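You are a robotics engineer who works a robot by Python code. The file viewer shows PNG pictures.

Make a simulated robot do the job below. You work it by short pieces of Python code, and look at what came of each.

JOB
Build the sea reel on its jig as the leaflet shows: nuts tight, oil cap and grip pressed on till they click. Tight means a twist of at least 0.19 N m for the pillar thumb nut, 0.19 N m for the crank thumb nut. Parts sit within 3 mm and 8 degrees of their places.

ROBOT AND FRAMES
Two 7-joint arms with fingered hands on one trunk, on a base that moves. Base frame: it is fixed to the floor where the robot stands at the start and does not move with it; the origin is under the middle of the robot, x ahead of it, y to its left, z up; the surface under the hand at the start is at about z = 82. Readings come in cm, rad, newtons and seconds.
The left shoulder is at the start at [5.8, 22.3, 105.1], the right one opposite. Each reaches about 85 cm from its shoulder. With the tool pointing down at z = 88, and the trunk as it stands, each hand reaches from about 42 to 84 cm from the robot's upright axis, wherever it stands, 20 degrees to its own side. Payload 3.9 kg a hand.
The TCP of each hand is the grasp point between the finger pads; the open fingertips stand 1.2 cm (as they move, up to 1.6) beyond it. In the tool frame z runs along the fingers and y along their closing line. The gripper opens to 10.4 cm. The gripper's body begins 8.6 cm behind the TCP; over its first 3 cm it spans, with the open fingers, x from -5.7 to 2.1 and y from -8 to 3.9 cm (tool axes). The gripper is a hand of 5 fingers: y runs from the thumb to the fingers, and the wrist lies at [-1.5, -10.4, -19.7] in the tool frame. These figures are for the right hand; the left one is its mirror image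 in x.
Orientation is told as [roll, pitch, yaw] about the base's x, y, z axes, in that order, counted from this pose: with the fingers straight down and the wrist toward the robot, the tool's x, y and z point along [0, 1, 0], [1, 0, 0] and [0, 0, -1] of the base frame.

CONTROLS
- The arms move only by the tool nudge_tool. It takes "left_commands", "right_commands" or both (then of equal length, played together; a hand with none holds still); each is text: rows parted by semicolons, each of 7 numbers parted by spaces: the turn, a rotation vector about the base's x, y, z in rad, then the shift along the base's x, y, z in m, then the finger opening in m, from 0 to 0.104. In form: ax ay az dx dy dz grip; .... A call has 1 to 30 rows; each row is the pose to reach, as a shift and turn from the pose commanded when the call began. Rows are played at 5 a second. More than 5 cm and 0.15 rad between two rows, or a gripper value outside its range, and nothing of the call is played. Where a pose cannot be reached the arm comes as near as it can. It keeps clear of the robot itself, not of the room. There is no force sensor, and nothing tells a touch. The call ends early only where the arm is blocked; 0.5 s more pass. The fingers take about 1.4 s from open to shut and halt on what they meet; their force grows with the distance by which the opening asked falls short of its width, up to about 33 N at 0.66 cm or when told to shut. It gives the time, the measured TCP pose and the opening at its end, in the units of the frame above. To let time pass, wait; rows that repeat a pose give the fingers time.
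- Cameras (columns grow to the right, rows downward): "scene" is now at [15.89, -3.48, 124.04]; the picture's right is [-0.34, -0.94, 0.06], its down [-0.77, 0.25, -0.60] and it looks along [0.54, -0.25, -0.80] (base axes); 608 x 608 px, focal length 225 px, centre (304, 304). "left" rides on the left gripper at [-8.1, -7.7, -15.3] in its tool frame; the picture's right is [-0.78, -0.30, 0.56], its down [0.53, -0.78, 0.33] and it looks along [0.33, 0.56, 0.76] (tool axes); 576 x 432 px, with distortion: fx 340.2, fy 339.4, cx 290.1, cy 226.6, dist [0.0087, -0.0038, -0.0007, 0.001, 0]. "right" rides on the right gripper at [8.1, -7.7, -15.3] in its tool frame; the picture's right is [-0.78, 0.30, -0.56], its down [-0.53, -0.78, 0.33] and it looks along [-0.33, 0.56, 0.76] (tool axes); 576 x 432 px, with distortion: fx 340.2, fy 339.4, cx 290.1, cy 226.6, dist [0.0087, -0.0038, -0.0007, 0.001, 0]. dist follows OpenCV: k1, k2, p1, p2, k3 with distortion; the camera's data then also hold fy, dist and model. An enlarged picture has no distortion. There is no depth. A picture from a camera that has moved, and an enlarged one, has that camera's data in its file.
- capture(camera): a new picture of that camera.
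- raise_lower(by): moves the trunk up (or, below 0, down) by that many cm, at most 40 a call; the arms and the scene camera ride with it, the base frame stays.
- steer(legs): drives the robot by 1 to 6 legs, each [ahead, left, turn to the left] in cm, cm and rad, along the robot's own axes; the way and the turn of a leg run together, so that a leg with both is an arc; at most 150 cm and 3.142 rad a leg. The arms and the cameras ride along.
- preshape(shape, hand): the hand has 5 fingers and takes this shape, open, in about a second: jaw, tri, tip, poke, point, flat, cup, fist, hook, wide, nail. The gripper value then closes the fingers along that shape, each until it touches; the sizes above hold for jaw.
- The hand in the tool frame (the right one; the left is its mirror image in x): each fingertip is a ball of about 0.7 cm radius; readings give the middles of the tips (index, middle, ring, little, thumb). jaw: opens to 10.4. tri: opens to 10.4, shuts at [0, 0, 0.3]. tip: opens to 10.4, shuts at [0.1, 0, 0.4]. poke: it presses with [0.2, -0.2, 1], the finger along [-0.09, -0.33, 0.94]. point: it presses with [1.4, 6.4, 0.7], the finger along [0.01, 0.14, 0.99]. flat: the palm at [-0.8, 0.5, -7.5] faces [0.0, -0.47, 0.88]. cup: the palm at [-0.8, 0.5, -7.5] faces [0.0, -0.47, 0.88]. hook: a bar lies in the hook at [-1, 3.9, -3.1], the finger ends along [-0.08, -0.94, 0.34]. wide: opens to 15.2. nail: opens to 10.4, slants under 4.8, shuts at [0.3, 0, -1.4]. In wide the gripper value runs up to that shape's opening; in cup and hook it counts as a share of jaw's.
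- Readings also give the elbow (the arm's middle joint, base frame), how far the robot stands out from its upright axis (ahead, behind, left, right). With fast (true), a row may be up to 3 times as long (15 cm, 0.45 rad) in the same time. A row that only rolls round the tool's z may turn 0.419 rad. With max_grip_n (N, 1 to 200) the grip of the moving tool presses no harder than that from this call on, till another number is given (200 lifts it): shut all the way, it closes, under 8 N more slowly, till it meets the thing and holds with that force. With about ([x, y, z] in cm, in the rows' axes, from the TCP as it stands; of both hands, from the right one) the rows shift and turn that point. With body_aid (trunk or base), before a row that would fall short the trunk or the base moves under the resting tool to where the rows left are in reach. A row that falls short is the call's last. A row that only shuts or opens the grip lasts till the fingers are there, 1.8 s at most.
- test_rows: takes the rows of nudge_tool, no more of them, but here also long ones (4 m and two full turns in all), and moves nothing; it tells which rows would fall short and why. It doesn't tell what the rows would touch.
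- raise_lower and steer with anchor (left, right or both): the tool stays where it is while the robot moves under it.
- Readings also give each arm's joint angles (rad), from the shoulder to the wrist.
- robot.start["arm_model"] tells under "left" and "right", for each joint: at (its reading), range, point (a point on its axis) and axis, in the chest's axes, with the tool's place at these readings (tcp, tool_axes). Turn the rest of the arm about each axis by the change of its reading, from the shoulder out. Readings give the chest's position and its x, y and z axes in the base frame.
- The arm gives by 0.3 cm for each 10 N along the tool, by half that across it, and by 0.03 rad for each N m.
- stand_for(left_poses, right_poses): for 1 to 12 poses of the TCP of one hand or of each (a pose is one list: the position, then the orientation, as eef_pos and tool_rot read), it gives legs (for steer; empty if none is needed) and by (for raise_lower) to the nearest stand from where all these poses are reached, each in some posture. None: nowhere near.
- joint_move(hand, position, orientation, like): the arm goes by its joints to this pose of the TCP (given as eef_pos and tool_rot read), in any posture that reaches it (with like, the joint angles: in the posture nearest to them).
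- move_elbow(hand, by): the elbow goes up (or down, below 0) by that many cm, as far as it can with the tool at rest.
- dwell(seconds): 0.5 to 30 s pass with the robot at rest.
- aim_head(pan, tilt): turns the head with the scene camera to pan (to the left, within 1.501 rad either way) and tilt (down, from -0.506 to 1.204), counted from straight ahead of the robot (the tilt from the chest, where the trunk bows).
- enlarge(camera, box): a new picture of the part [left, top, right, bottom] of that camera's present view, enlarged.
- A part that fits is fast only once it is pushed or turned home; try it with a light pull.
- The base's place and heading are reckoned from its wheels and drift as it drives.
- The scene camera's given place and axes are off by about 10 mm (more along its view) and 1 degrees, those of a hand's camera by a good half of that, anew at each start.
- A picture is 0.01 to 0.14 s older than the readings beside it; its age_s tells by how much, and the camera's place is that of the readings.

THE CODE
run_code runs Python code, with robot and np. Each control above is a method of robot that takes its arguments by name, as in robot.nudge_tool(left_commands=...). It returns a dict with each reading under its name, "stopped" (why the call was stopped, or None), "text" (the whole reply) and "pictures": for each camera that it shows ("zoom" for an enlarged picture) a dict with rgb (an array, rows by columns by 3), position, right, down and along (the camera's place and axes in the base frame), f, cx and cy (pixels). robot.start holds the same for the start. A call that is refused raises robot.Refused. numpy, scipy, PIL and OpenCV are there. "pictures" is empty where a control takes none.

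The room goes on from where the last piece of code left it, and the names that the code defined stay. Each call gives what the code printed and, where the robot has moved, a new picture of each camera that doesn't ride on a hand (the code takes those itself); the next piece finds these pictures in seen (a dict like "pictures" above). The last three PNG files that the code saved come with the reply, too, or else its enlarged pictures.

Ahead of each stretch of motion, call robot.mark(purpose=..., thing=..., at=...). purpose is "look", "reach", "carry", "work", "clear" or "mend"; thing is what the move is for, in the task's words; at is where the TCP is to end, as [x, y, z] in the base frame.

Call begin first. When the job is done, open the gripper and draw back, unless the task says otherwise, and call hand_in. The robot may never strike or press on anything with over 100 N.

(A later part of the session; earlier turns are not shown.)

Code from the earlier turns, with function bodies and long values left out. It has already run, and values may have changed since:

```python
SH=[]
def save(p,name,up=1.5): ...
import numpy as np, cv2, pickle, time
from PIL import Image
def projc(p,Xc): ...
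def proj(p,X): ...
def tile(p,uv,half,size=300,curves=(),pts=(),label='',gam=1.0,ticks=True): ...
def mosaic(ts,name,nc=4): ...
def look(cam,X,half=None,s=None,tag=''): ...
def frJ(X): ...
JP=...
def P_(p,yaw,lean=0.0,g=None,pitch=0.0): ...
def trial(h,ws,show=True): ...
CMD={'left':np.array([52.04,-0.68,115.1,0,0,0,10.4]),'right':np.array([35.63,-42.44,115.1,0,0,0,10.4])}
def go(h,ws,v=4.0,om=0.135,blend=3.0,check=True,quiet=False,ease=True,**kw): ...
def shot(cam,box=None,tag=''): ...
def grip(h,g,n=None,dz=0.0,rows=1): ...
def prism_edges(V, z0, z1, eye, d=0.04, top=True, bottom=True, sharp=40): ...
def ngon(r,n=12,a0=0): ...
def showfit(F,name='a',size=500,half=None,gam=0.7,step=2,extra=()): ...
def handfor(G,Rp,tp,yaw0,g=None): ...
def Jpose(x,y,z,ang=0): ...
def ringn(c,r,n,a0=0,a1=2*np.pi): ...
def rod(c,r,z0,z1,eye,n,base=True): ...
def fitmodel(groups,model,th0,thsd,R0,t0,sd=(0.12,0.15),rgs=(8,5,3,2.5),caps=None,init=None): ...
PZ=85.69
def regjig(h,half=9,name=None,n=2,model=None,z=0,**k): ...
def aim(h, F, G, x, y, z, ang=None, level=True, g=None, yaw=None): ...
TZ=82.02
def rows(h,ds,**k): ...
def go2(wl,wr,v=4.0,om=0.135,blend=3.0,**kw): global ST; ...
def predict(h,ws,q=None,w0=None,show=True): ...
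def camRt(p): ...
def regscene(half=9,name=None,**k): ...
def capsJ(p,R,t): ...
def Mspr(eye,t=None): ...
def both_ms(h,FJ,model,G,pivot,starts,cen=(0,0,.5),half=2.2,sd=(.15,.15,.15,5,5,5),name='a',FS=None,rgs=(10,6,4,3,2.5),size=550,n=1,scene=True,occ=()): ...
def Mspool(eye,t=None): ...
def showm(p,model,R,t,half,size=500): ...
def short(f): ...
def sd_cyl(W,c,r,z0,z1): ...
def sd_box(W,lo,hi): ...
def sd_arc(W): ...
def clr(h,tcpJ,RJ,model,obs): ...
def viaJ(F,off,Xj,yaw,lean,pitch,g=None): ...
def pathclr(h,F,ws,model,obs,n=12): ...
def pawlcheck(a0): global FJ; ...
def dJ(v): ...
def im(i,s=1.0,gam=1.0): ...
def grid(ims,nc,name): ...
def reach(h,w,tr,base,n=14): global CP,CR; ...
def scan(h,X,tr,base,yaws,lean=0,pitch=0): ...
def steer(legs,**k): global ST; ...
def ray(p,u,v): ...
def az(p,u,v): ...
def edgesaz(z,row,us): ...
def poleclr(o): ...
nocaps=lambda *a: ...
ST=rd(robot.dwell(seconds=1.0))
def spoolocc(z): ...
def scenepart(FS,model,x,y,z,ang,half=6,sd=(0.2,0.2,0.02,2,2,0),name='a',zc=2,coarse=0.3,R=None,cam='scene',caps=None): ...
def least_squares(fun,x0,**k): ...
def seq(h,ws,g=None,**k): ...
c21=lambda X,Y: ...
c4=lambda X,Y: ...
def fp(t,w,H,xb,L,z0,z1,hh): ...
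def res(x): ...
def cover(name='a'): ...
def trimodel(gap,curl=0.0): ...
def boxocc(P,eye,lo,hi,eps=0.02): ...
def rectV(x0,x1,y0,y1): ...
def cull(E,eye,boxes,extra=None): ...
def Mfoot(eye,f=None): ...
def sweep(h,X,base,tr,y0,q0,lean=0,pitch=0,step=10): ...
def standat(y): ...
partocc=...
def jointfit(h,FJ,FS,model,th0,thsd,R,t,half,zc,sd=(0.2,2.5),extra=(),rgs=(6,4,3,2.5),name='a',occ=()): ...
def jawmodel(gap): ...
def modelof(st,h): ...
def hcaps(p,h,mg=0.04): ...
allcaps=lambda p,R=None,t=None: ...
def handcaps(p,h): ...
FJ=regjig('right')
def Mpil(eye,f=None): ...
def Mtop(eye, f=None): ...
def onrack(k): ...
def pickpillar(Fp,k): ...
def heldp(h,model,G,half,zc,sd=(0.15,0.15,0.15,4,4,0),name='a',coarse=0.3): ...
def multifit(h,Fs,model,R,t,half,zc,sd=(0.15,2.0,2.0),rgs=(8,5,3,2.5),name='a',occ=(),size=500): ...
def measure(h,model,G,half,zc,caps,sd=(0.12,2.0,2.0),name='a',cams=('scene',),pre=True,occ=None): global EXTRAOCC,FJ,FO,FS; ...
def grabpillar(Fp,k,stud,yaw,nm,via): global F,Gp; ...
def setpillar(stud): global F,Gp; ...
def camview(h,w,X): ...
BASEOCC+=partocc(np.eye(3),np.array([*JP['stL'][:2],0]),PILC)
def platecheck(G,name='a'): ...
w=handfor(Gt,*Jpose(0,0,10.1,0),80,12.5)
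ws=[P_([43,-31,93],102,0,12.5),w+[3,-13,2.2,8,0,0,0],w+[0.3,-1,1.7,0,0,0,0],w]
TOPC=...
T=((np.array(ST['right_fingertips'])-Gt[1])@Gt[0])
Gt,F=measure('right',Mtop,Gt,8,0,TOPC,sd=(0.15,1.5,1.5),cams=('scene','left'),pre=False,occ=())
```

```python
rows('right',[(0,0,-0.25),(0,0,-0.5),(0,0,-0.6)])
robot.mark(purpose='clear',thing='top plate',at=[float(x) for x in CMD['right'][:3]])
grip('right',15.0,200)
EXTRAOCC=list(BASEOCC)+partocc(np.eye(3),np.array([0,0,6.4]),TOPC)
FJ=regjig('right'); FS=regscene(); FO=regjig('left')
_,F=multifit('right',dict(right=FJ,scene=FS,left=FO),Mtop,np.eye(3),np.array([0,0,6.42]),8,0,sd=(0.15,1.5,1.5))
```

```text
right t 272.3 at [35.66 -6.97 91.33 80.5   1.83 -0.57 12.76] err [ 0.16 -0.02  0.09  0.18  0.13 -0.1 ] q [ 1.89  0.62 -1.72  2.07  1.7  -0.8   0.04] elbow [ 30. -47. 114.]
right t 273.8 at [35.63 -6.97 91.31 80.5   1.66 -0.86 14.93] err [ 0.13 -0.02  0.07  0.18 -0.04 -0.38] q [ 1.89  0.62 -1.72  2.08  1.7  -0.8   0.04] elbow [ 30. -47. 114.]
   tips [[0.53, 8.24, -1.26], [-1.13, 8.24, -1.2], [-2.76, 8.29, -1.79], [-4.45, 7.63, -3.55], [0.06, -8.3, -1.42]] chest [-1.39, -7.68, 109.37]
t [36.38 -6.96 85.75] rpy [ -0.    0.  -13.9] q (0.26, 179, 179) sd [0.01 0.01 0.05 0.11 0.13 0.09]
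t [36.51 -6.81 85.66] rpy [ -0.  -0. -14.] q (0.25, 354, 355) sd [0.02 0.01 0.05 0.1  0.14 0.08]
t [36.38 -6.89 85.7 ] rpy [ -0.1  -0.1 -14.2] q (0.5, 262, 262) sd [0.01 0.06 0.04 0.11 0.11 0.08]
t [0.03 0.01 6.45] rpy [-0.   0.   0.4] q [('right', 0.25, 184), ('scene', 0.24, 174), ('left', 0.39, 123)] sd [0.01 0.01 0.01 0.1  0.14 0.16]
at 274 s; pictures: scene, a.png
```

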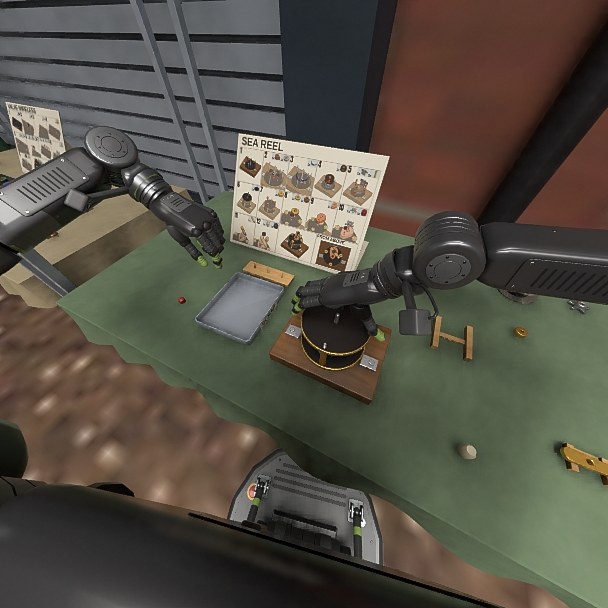

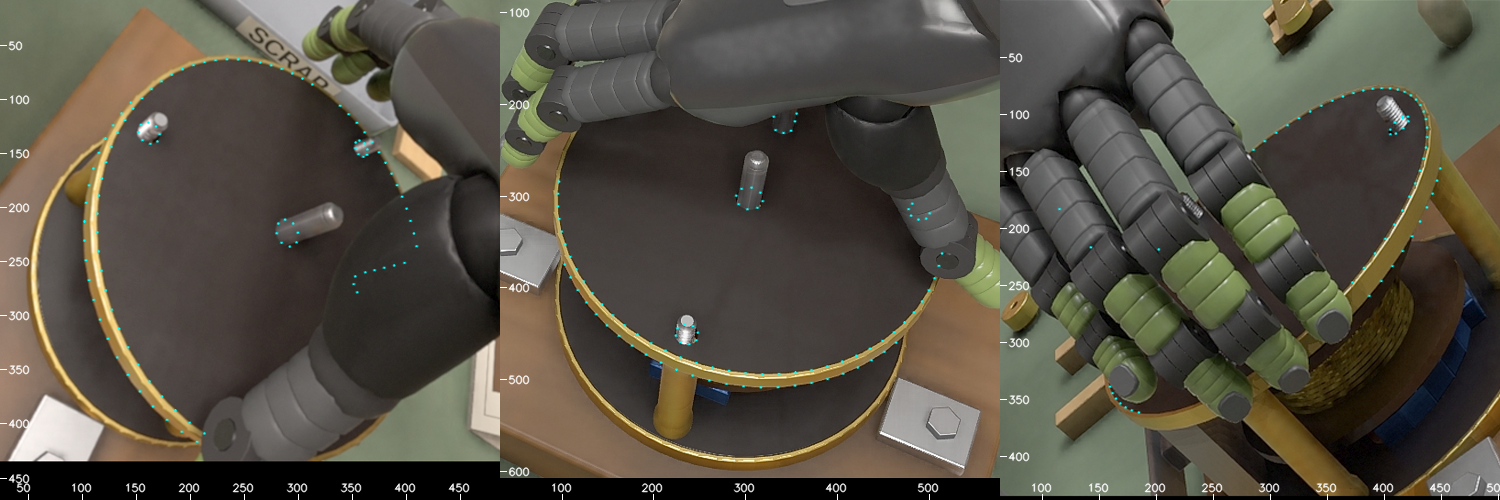

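```python
a=shot('scene',[0,150,110,290]); b=shot('right'); c=shot('scene',[0,300,300,520])
r=look('right',[75,125,82],half=35)
grid([cv2.resize(p['rgb'],None,fx=1.3,fy=1.3,interpolation=cv2.INTER_CUBIC) for p in (a,b,c,r)],2,'a')
```

```text
at 274 s; pictures: a.png
```

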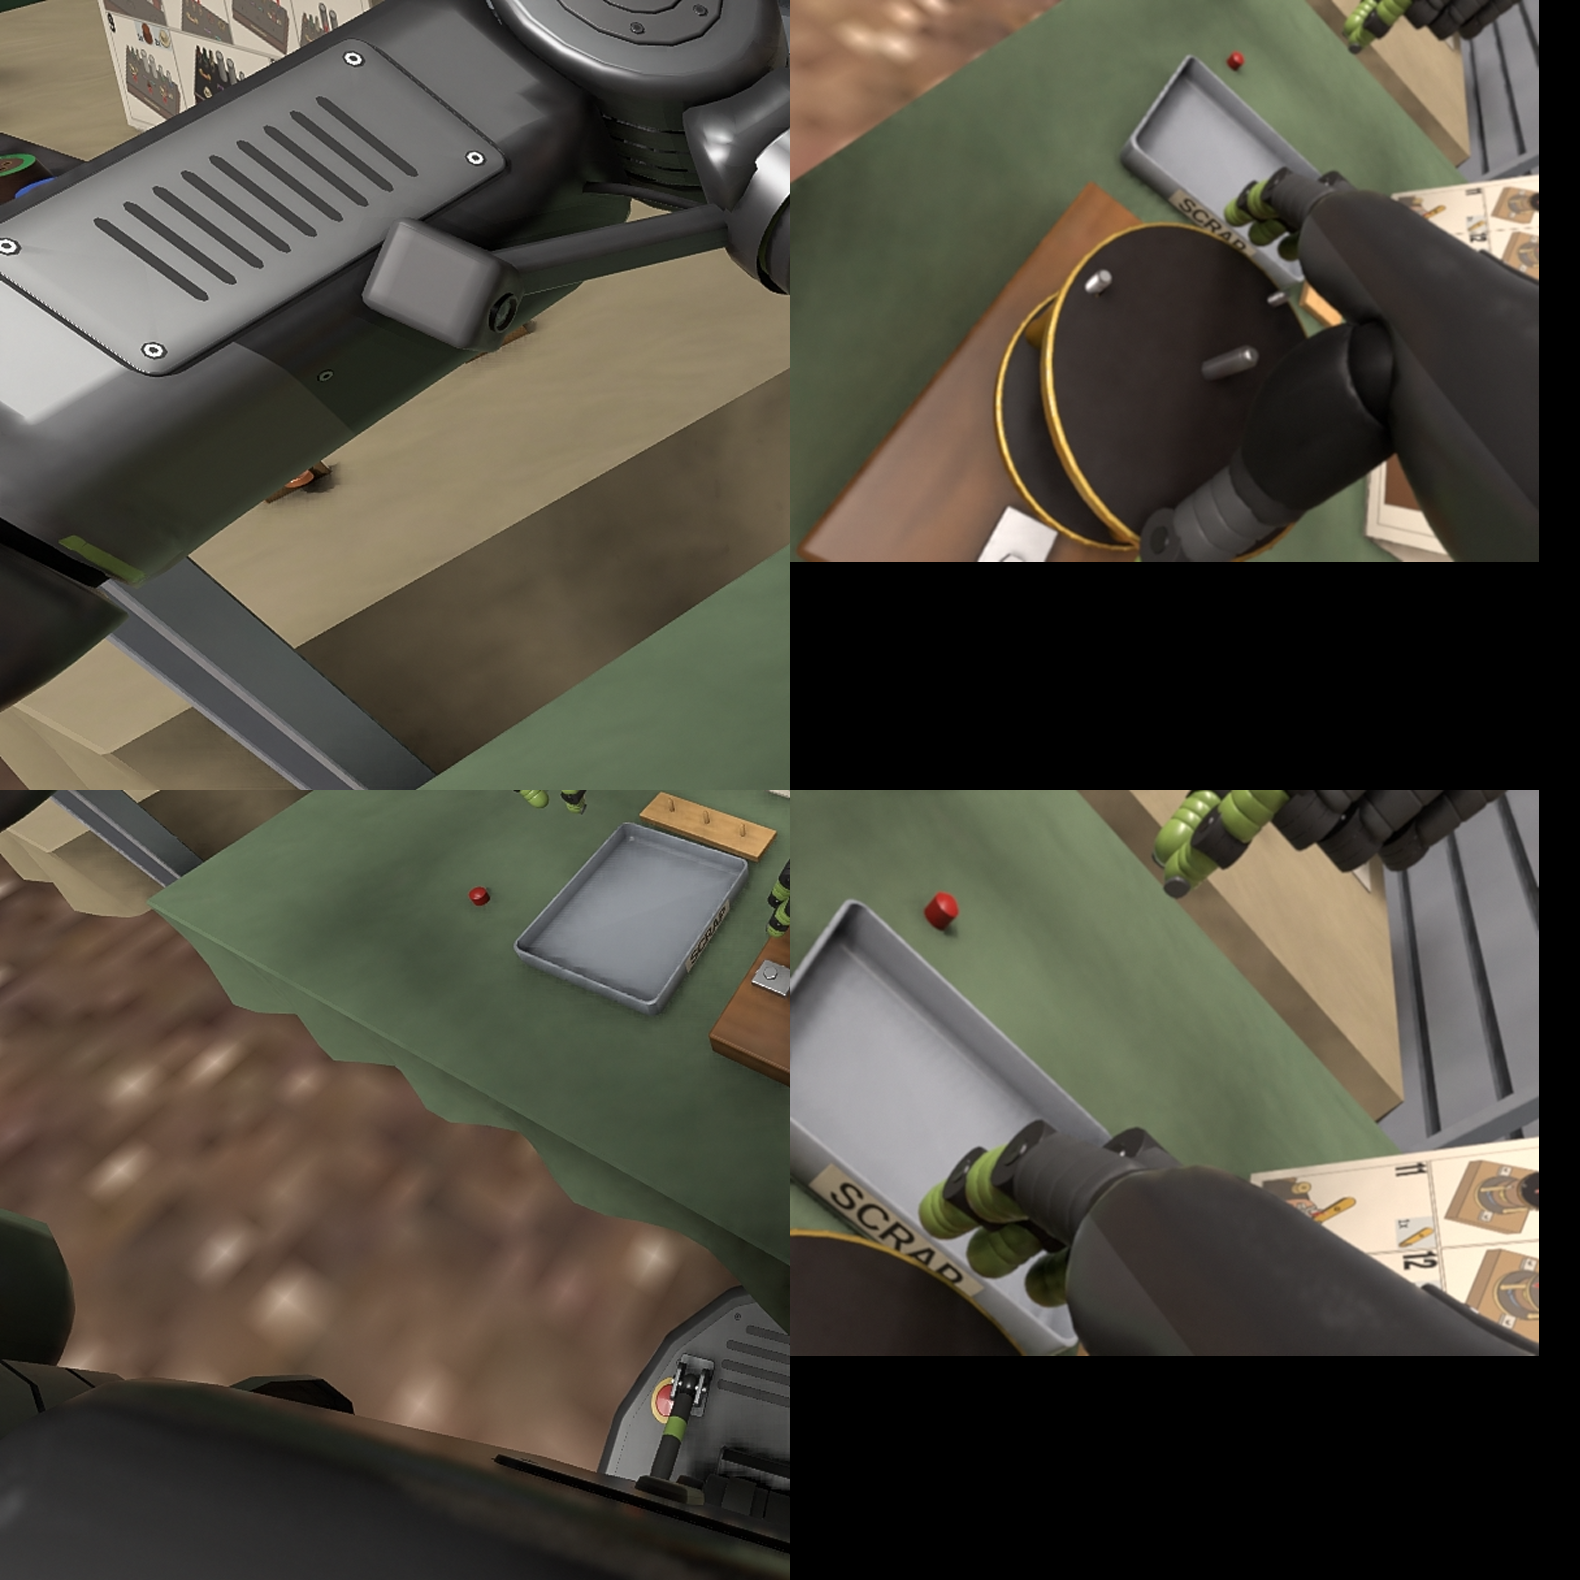

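```python
X=np.array([70,-11,86.]); c=[]
for p in SH:
    R,t=camRt(p); Pc=(X-t)@R
    if Pc[2]>5 and abs(Pc[0]/Pc[2])<1.3 and abs(Pc[1]/Pc[2])<1.3:
        uv=projc(p,Pc[None])[0]; H_,Wd=p['rgb'].shape[:2]
        if 0<uv[0]<Wd and 0<uv[1]<H_: c.append((round(float(np.degrees(np.arctan2(X[1]-t[1],X[0]-t[0])))),p['id'],p['cam'],round(p['f']/Pc[2],1)))
c.sort(reverse=True); print(c[:14])
ids=[]; seenang=set()
for a,i,cam,s in c:
    if a not in seenang: ids.append(i); seenang.add(a)
    if len(ids)==3: break
z=look('scene',[70,-13,88],half=14)
grid([im(i,1.3,0.7) for i in ids]+[cv2.resize(z['rgb'],None,fx=1.2,fy=1.2)],2,'a')
```

```text
[(46, 517, 'right', np.float64(7.9)), (46, 413, 'right', np.float64(7.9)), (39, 162, 'right', np.float64(10.7)), (36, 81, 'right', np.float64(6.3)), (35, 95, 'right', np.float64(11.8)), (35, 94, 'right', np.float64(6.3)), (29, 52, 'right', np.float64(5.3)), (29, 47, 'right', np.float64(6.9)), (29, 12, 'right', np.float64(6.9)), (5, 306, 'scene', np.float64(3.7)), (1, 349, 'scene', np.float64(13.2)), (-4, 19, 'scene', np.float64(4.8)), (-5, 507, 'scene', np.float64(19.8)), (-5, 498, 'scene', np.float64(19.8))]
at 274 s; pictures: a.png
```

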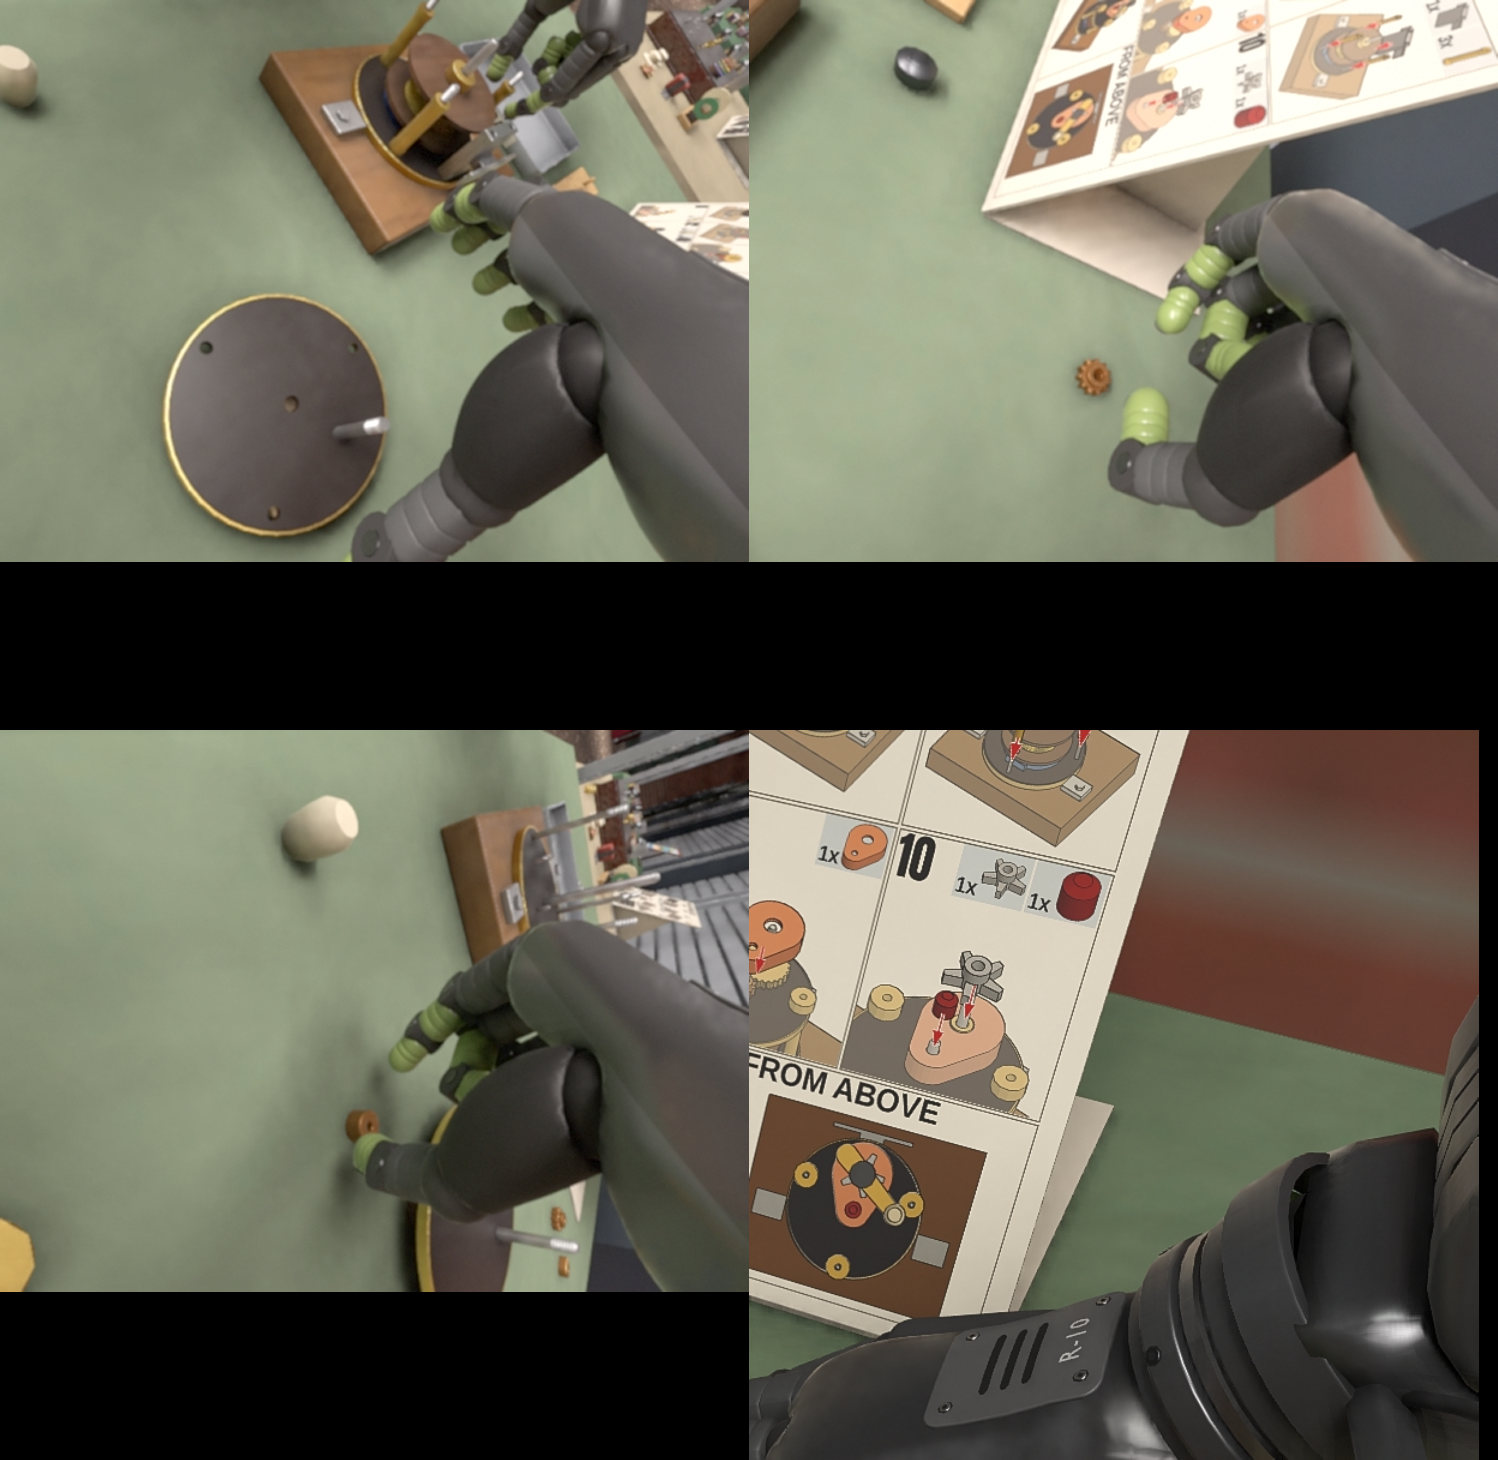

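```python
def ortho(ps,name,gam=0.8):
    xs=np.arange(105,-5,-0.125); ys=np.arange(75,-100,-0.125); Xg,Yg=np.meshgrid(xs,ys,indexing='ij'); P=np.stack([Xg,Yg,0*Xg+TZ+0.5],-1).reshape(-1,3)
    out=np.zeros((len(P),3),np.uint8); done=np.zeros(len(P),bool)
    for p in ps:
        R,t=camRt(p); Pc=(P-t)@R; ok=Pc[:,2]>5
        with np.errstate(all='ignore'): uv=projc(p,Pc); ok&=(np.abs(Pc[:,0]/Pc[:,2])<1.5)&(np.abs(Pc[:,1]/Pc[:,2])<1.5)
        H_,Wd=p['rgb'].shape[:2]; ok&=(uv[:,0]>1)&(uv[:,0]<Wd-2)&(uv[:,1]>1)&(uv[:,1]<H_-2)&~done
        out[ok]=p['rgb'][(uv[ok,1]+.5).astype(int),(uv[ok,0]+.5).astype(int)]; done|=ok
    I=np.ascontiguousarray((255*(out/255.)**gam).astype(np.uint8).reshape(*Xg.shape,3))
    for x in range(0,101,10): cv2.putText(I,str(x),(0,int((105-x)*8)),0,0.45,(255,255,0))
    for y in range(-90,71,10): cv2.putText(I,str(y),(int((75-y)*8)-10,870),0,0.45,(255,255,0))
    Image.fromarray(I).save(name+'.png')
ortho([SH[10]],'a'); ortho([SH[22],SH[21],SH[19],SH[13]],'b')
```

```text
at 274 s; pictures: a.png, b.png
```

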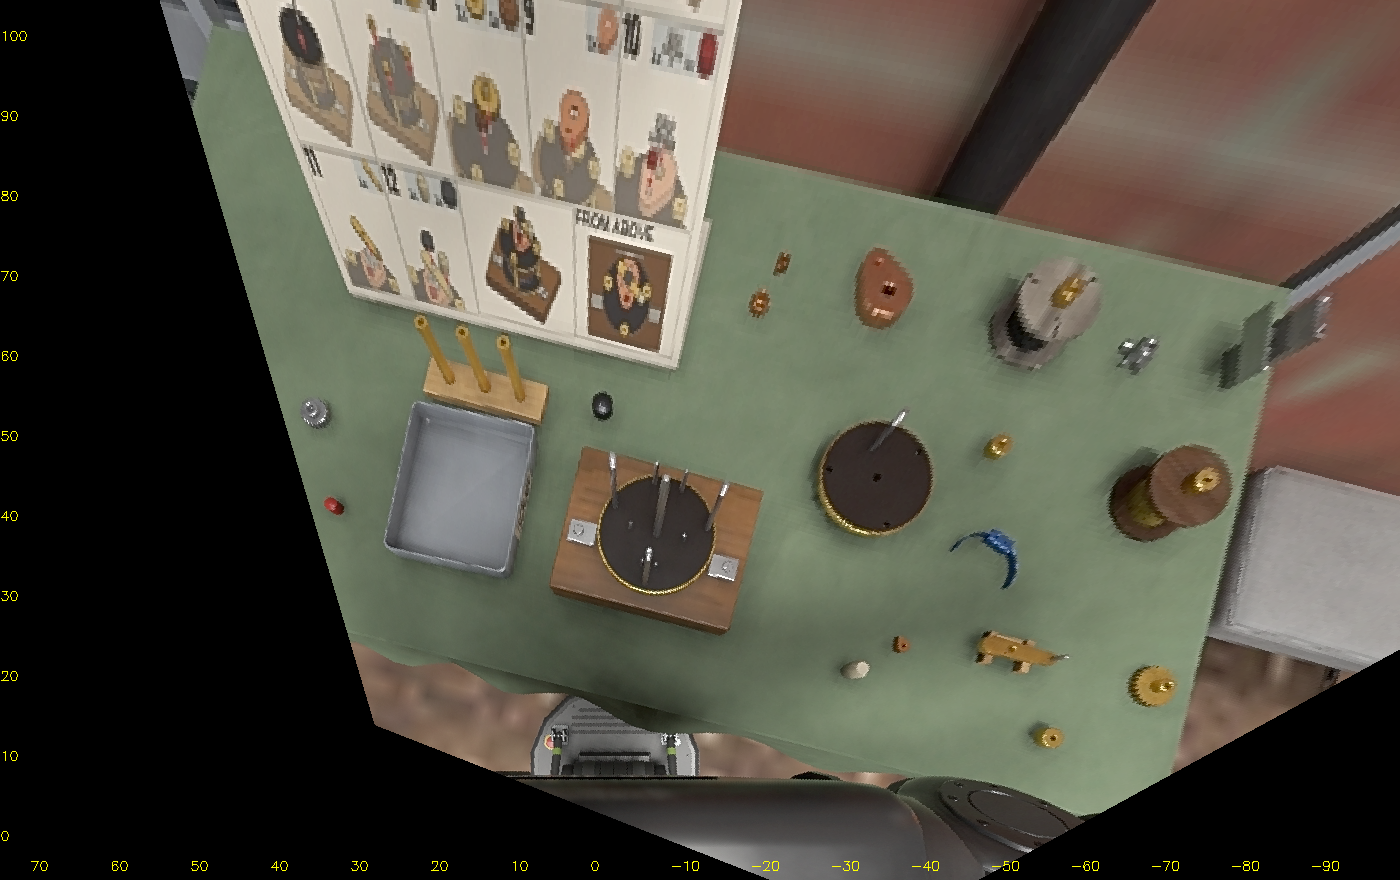

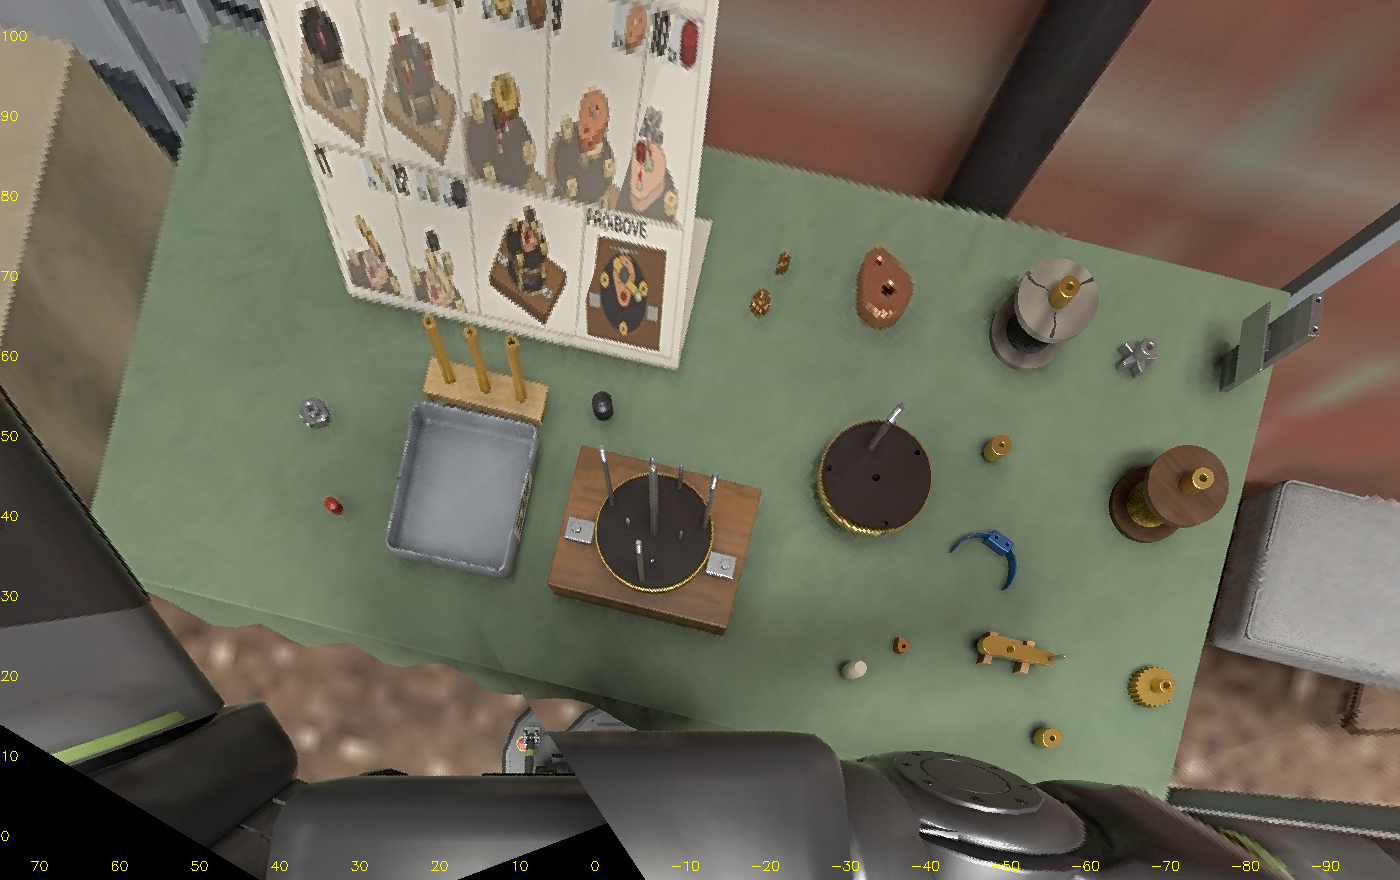

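```python
Xs=np.array([(85,33,82),(76,31,82),(90,28,82),(78,20,83)])
for pos,y,pit in (((52,42,96),-35,-10),((52,42,96),-20,-10),((56,44,96),-40,-15),((56,44,96),-25,-15)):
    w=P_(pos,y,0,None,pit); v,tc=camview('left',w,Xs); print(pos,y,pit,tc,v.tolist(),end=' '); trial('left',[w]); o=predict('left',[w])
NT=dict(R=1.22,H=1.2,rb=0.3)
def Mnut(eye,f=None):
    f=f or NT
    return prism_edges(ngon(f['R'],12),0,f['H'],eye,d=0.07,sharp=60)+[ringn((0,0,f['H']),f['rb'],16)]
def MnutR(eye,f=None):
    f=f or NT; b=np.arctan2(eye[1],eye[0]); r=f['R']*0.975
    return [ringn((0,0,f['H']),r,60),ringn((0,0,0),r,28,b-1.4,b+1.4),ringn((0,0,f['H']),f['rb'],16)]+rod((0,0),r,0.1,f['H']-0.1,eye,8,False)
pn=look('scene',[48.7,-49.2,82.6],half=2)
th,Fs=fitmodel([[SH[30]],[pn],[SH[20]]],MnutR,NT,dict(R=0.1,H=0.15,rb=0.05),np.eye(3),np.array([48.5,-49.1,TZ]),sd=(0.4,0.4,0.05,0.1,0.1,0.01),rgs=(20,12,8,5,3,2.5))
print(th); ts=[]
for F in Fs: ts+=showfit(F,None,500)
mosaic(ts,'a',3)
```

```text
(52, 42, 96) -35 -10 [ 39.  41. 110.] [[246.0, 185.0, 54.0], [287.0, 184.0, 47.0], [247.0, 155.0, 60.0], [315.0, 115.0, 52.0]] every row is in reach 
left ok True lowest elbow [ 18.  44. 108.] end q [ 1.66  1.34 -1.37  1.24  2.06 -1.12 -0.8 ] end elbow [ 12.  46. 109.]
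(52, 42, 96) -20 -10 [ 40.  38. 110.] [[287.0, 144.0, 53.0], [327.0, 153.0, 46.0], [294.0, 111.0, 58.0], [371.0, 80.0, 50.0]] every row is in reach 
left ok True lowest elbow [ 18.  44. 108.] end q [ 1.67  1.41 -1.4   1.44  1.83 -0.95 -0.4 ] end elbow [ 10.  47. 109.]
(56, 44, 96) -40 -15 [ 42.  45. 109.] [[267.0, 206.0, 52.0], [312.0, 201.0, 45.0], [266.0, 178.0, 58.0], [337.0, 133.0, 51.0]] every row is in reach 
left ok True lowest elbow [ 18.  44. 108.] end q [ 1.65  1.17 -1.34  0.88  2.21 -1.22 -1.09] end elbow [ 17.  44. 109.]
(56, 44, 96) -25 -15 [ 42.  41. 109.] [[306.0, 169.0, 51.0], [351.0, 174.0, 44.0], [311.0, 138.0, 56.0], [393.0, 101.0, 49.0]] every row is in reach 
left ok True lowest elbow [ 18.  44. 108.] end q [ 1.65  1.29 -1.38  1.16  2.05 -0.95 -0.72] end elbow [ 13.  46. 109.]
{'R': np.float64(1.257), 'H': np.float64(1.25), 'rb': np.float64(0.325)}
t [ 48.71 -49.35  82.02] rpy [0. 0. 0.] q (0.3, 120, 120) sd [0.03 0.02 0.05 0.1  0.1  0.01]
t [ 48.73 -49.4   82.03] rpy [-0. -0.  0.] q (0.23, 120, 120) sd [0.05 0.05 0.05 0.1  0.1  0.01]
t [ 48.74 -49.34  82.03] rpy [-0. -0.  0.] q (0.27, 120, 120) sd [0.05 0.06 0.05 0.1  0.1  0.01]
at 274 s; pictures: scene, a.png
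```

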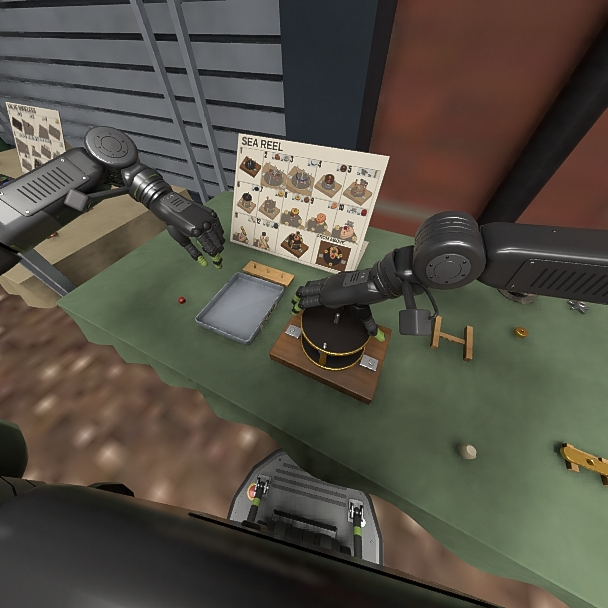

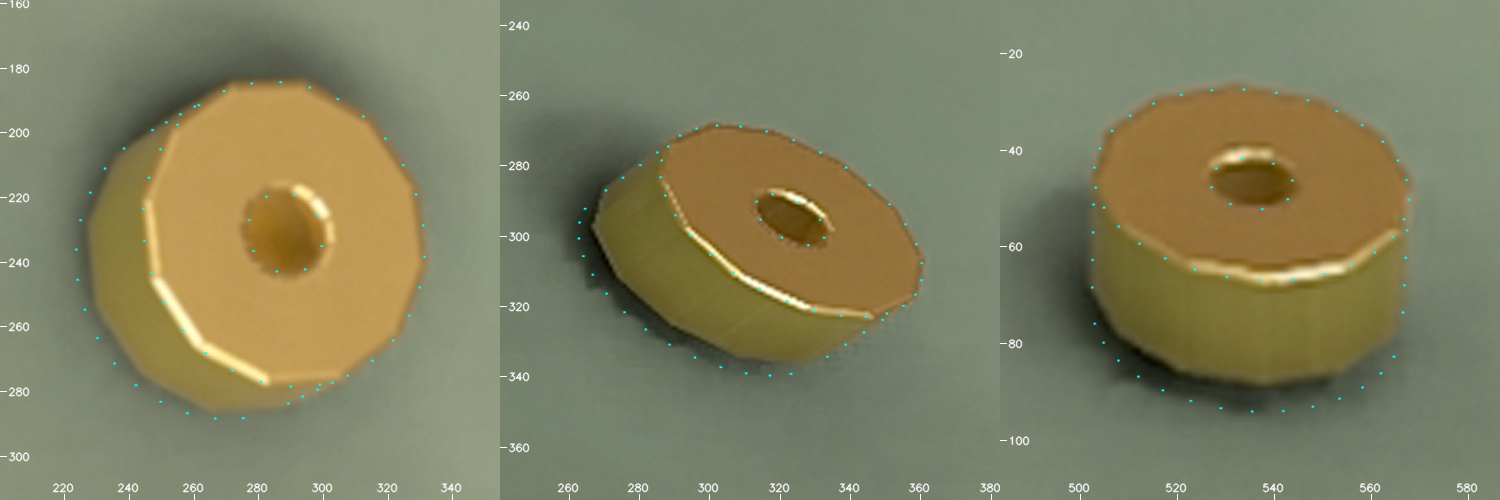

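```python
NT.update(H=1.0,R=1.25,rb=0.33)
c=CMD['right'].copy()
robot.mark(purpose='reach',thing='first thumb nut (left hand looks for the third nut)',at=[48.6,-49.3,90])
go2([P_((55,43,96),-25,0,None,-13)],[c+[0,0,7.5,0,0,0,0],P_([44,-30,98],90,0,10),P_([48.6,-49.3,90.5],100,0,9.5)],v=3.6,blend=3)
p=shot('left'); save(p,'a',1.6)
z=look('left',[82,30,83],half=13); save(z,'b',1.6)
```

```text
left t 277.4 at [ 55.24  42.94  96.05 -25.1   -0.06 -13.06   2.26] err [ 0.24 -0.06  0.05 -0.1  -0.06 -0.06] q [ 1.64  1.31 -1.39  1.21  2.01 -0.96 -0.67] elbow [ 13.  46. 109.]
   tips [[0.08, 2.04, 0.34], [0.96, -0.43, -4.65], [2.52, -0.71, -5.68], [3.58, -0.81, -6.24], [0.07, -2.15, 0.33]] chest [-1.47, -7.76, 109.58]
right t 277.4 at [ 48.78 -49.37  90.47  99.81  -0.06  -0.11   9.2 ] err [ 0.18 -0.07 -0.03 -0.19 -0.06 -0.11] q [ 1.68  1.   -1.52  0.97  2.18 -1.72 -1.71] elbow [ 22. -57. 109.]
at 277 s; pictures: scene, a.png, b.png
```

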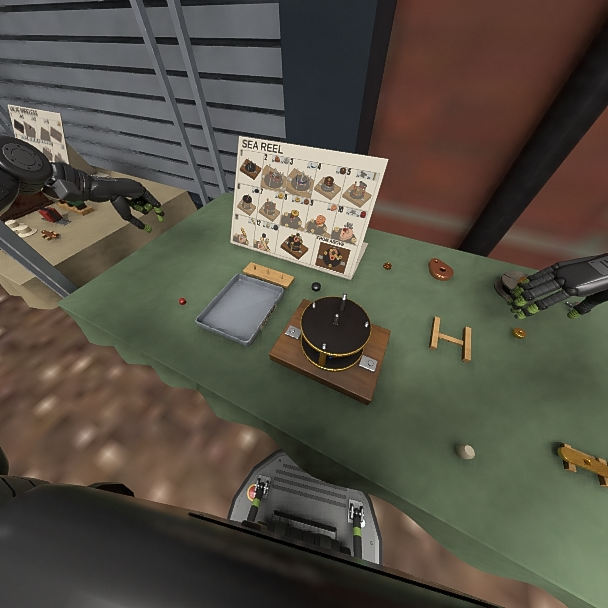

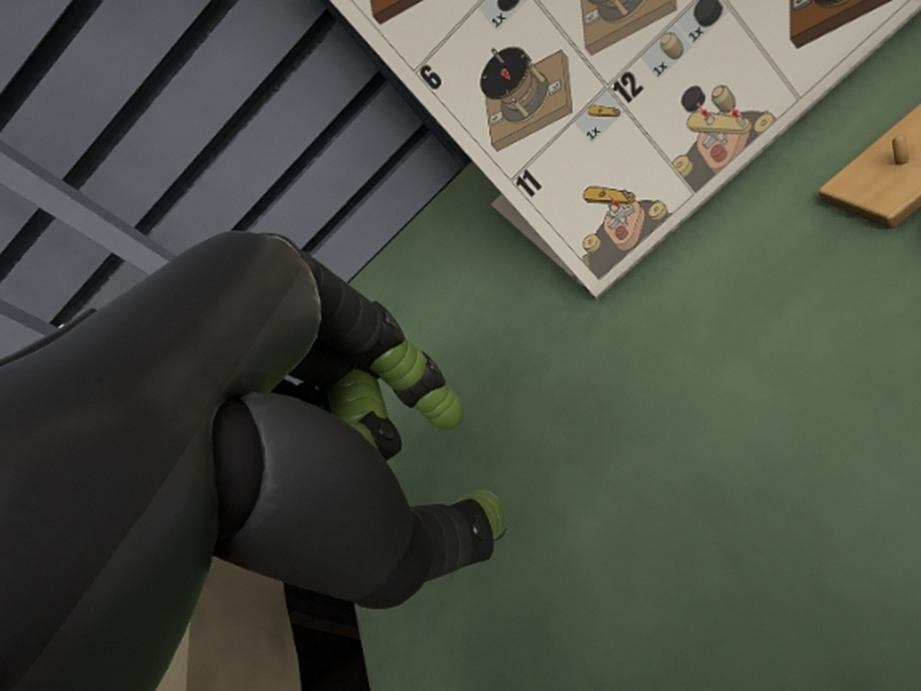

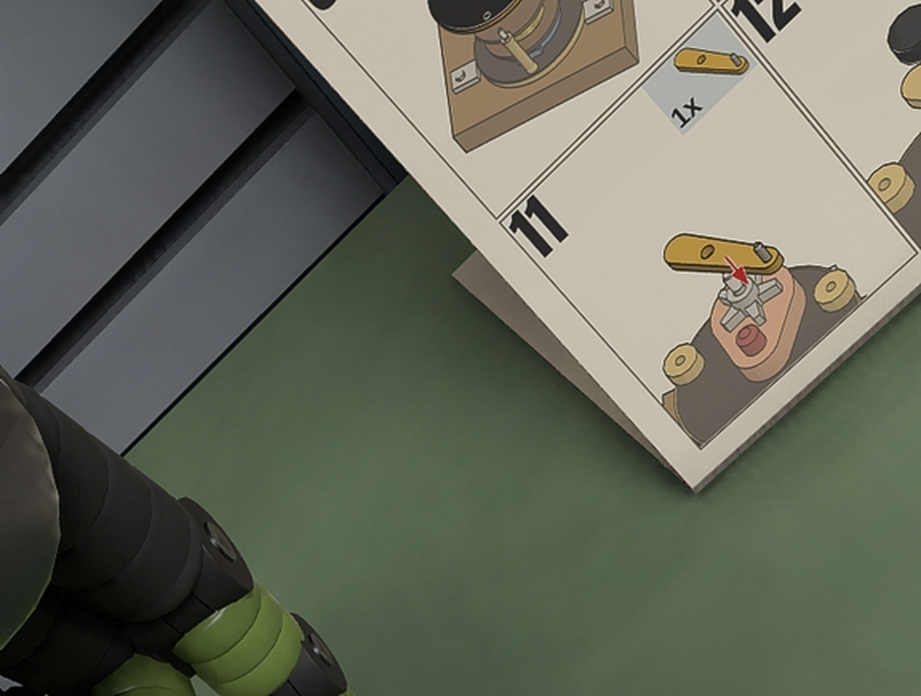

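```python
a=look('scene',[68,-35,83],half=5); b=shot('right'); c=shot('scene',[0,150,110,290])
grid([cv2.resize((255*(p['rgb']/255.)**0.6).astype(np.uint8),None,fx=1.3,fy=1.3,interpolation=cv2.INTER_CUBIC) for p in (a,SH[28],b,c)],2,'a')
```

```text
at 277 s; pictures: a.png
```

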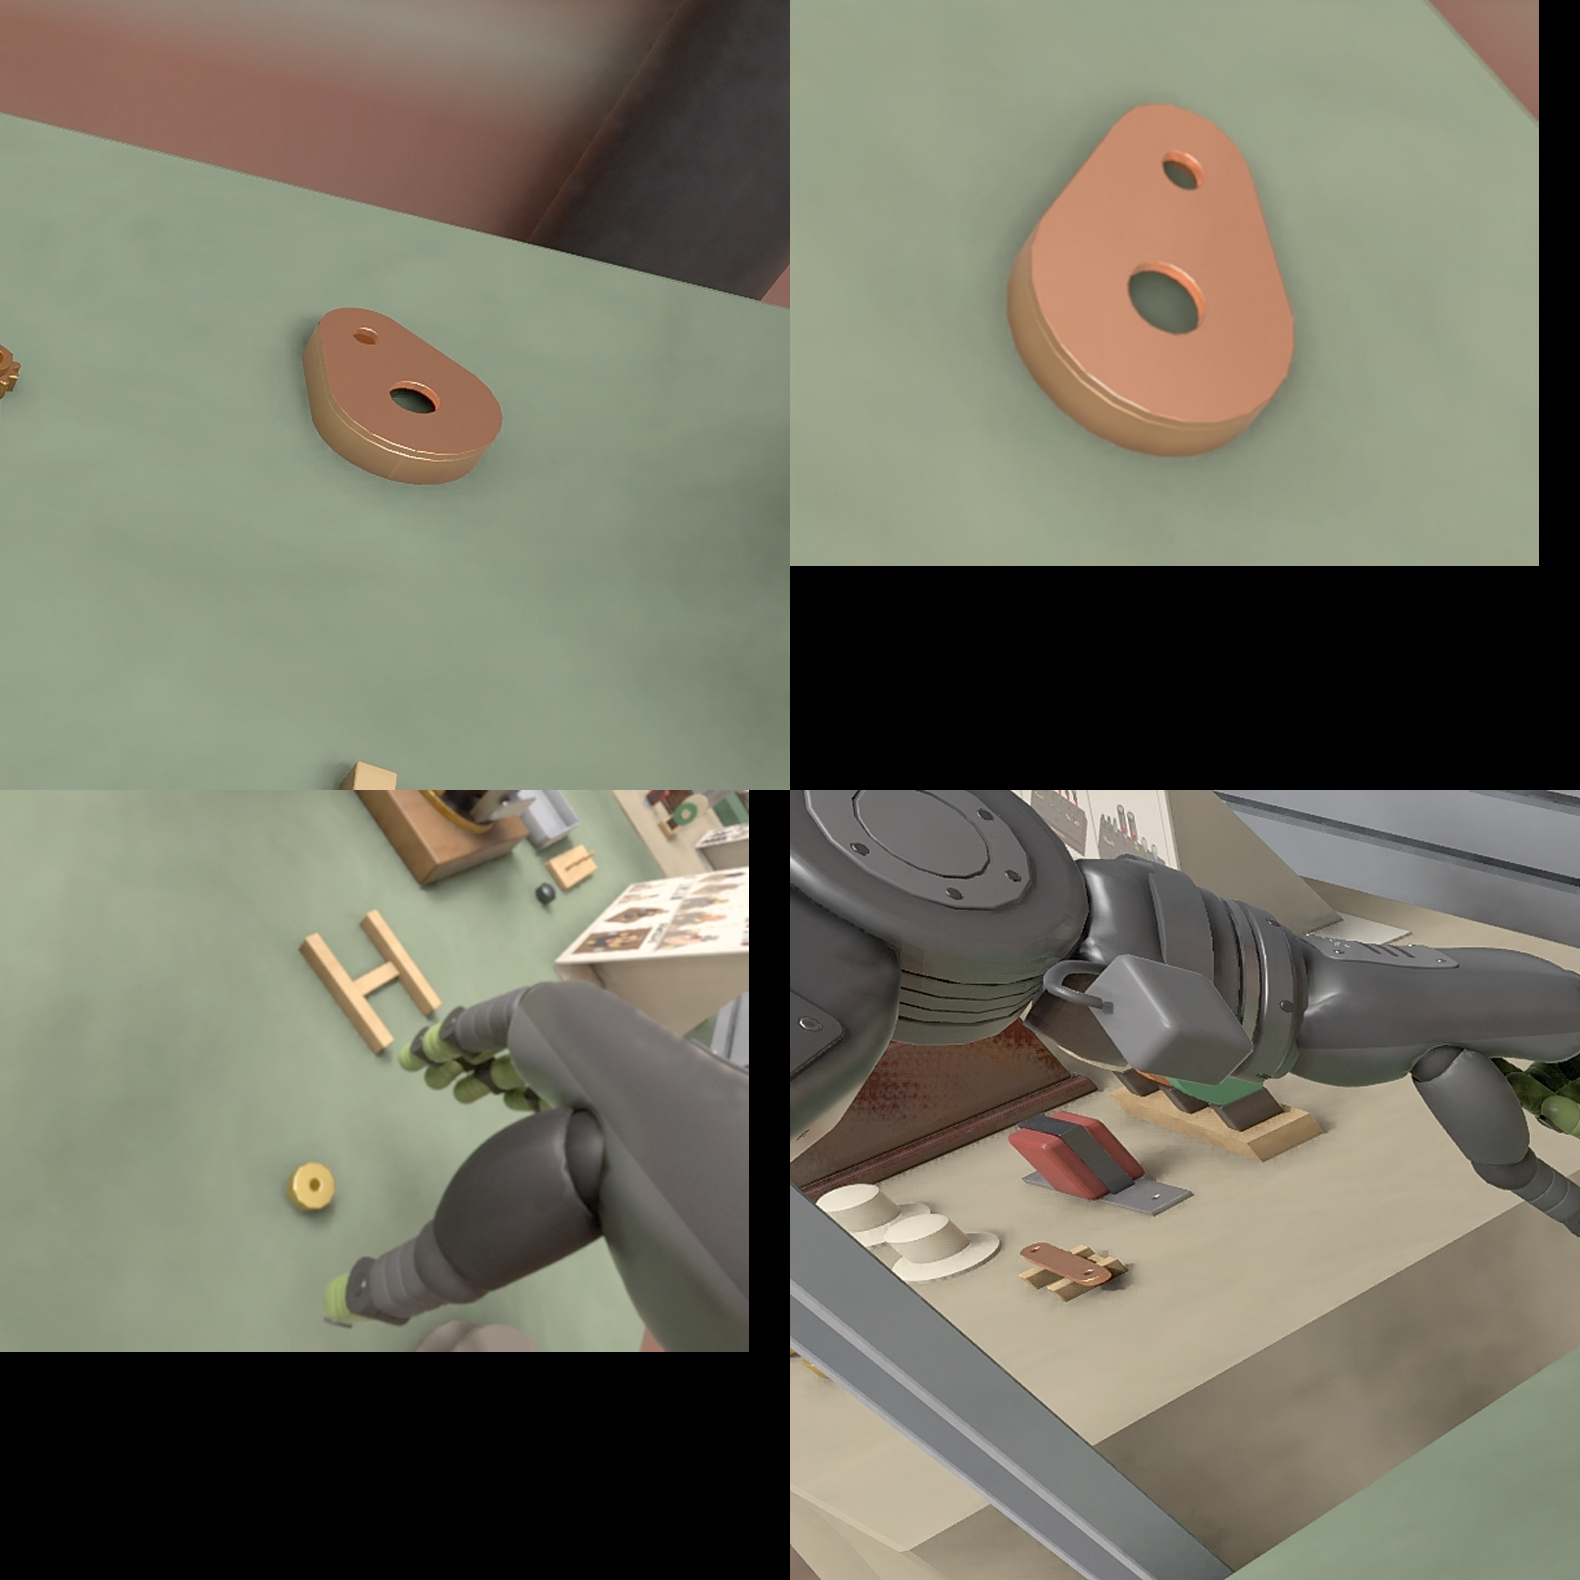

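```python
X=np.array([63.2,-53.6,86.]); c=[]
for p in SH:
    R,t=camRt(p); Pc=(X-t)@R
    if Pc[2]>5 and abs(Pc[0]/Pc[2])<1.3 and abs(Pc[1]/Pc[2])<1.3:
        uv=projc(p,Pc[None])[0]; H_,Wd=p['rgb'].shape[:2]
        if 0<uv[0]<Wd and 0<uv[1]<H_: c.append((round(p['f']/Pc[2],1),p['id'],p['cam'],p['st']['time_s']))
c.sort(reverse=True); print(c[:14])
z=look('right',X,half=3)
ids=[4,21]+[i for s,i,cam,t in c if cam=='right' and abs(t-188.6)<0.3][:1]+[305,z['id']]
ts=[]
for i in ids:
    p=SH[i]; d=(X-camRt(p)[1])@camRt(p)[0][:,2]; ts.append(tile(p,proj(p,X[None])[0],3.2*p['f']/d,size=500,label=str(i),gam=0.8))
mosaic(ts,'a',3)
```

```text
[(np.float64(34.3), 41, 'right', 3.3), (np.float64(19.4), 49, 'right', 4.2), (np.float64(19.4), 4, 'scene', 0.0), (np.float64(16.6), 518, 'scene', 258.7), (np.float64(16.5), 53, 'right', 16.1), (np.float64(15.1), 21, 'scene', 3.3), (np.float64(14.6), 350, 'scene', 182.4), (np.float64(13.0), 355, 'right', 188.6), (np.float64(9.2), 305, 'right', 164.2), (np.float64(9.0), 314, 'right', 167.6), (np.float64(6.3), 52, 'right', 16.1), (np.float64(5.7), 47, 'right', 4.2), (np.float64(5.7), 12, 'right', 0.0), (np.float64(4.0), 520, 'left', 261.6)]
at 277 s; pictures: a.png
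```

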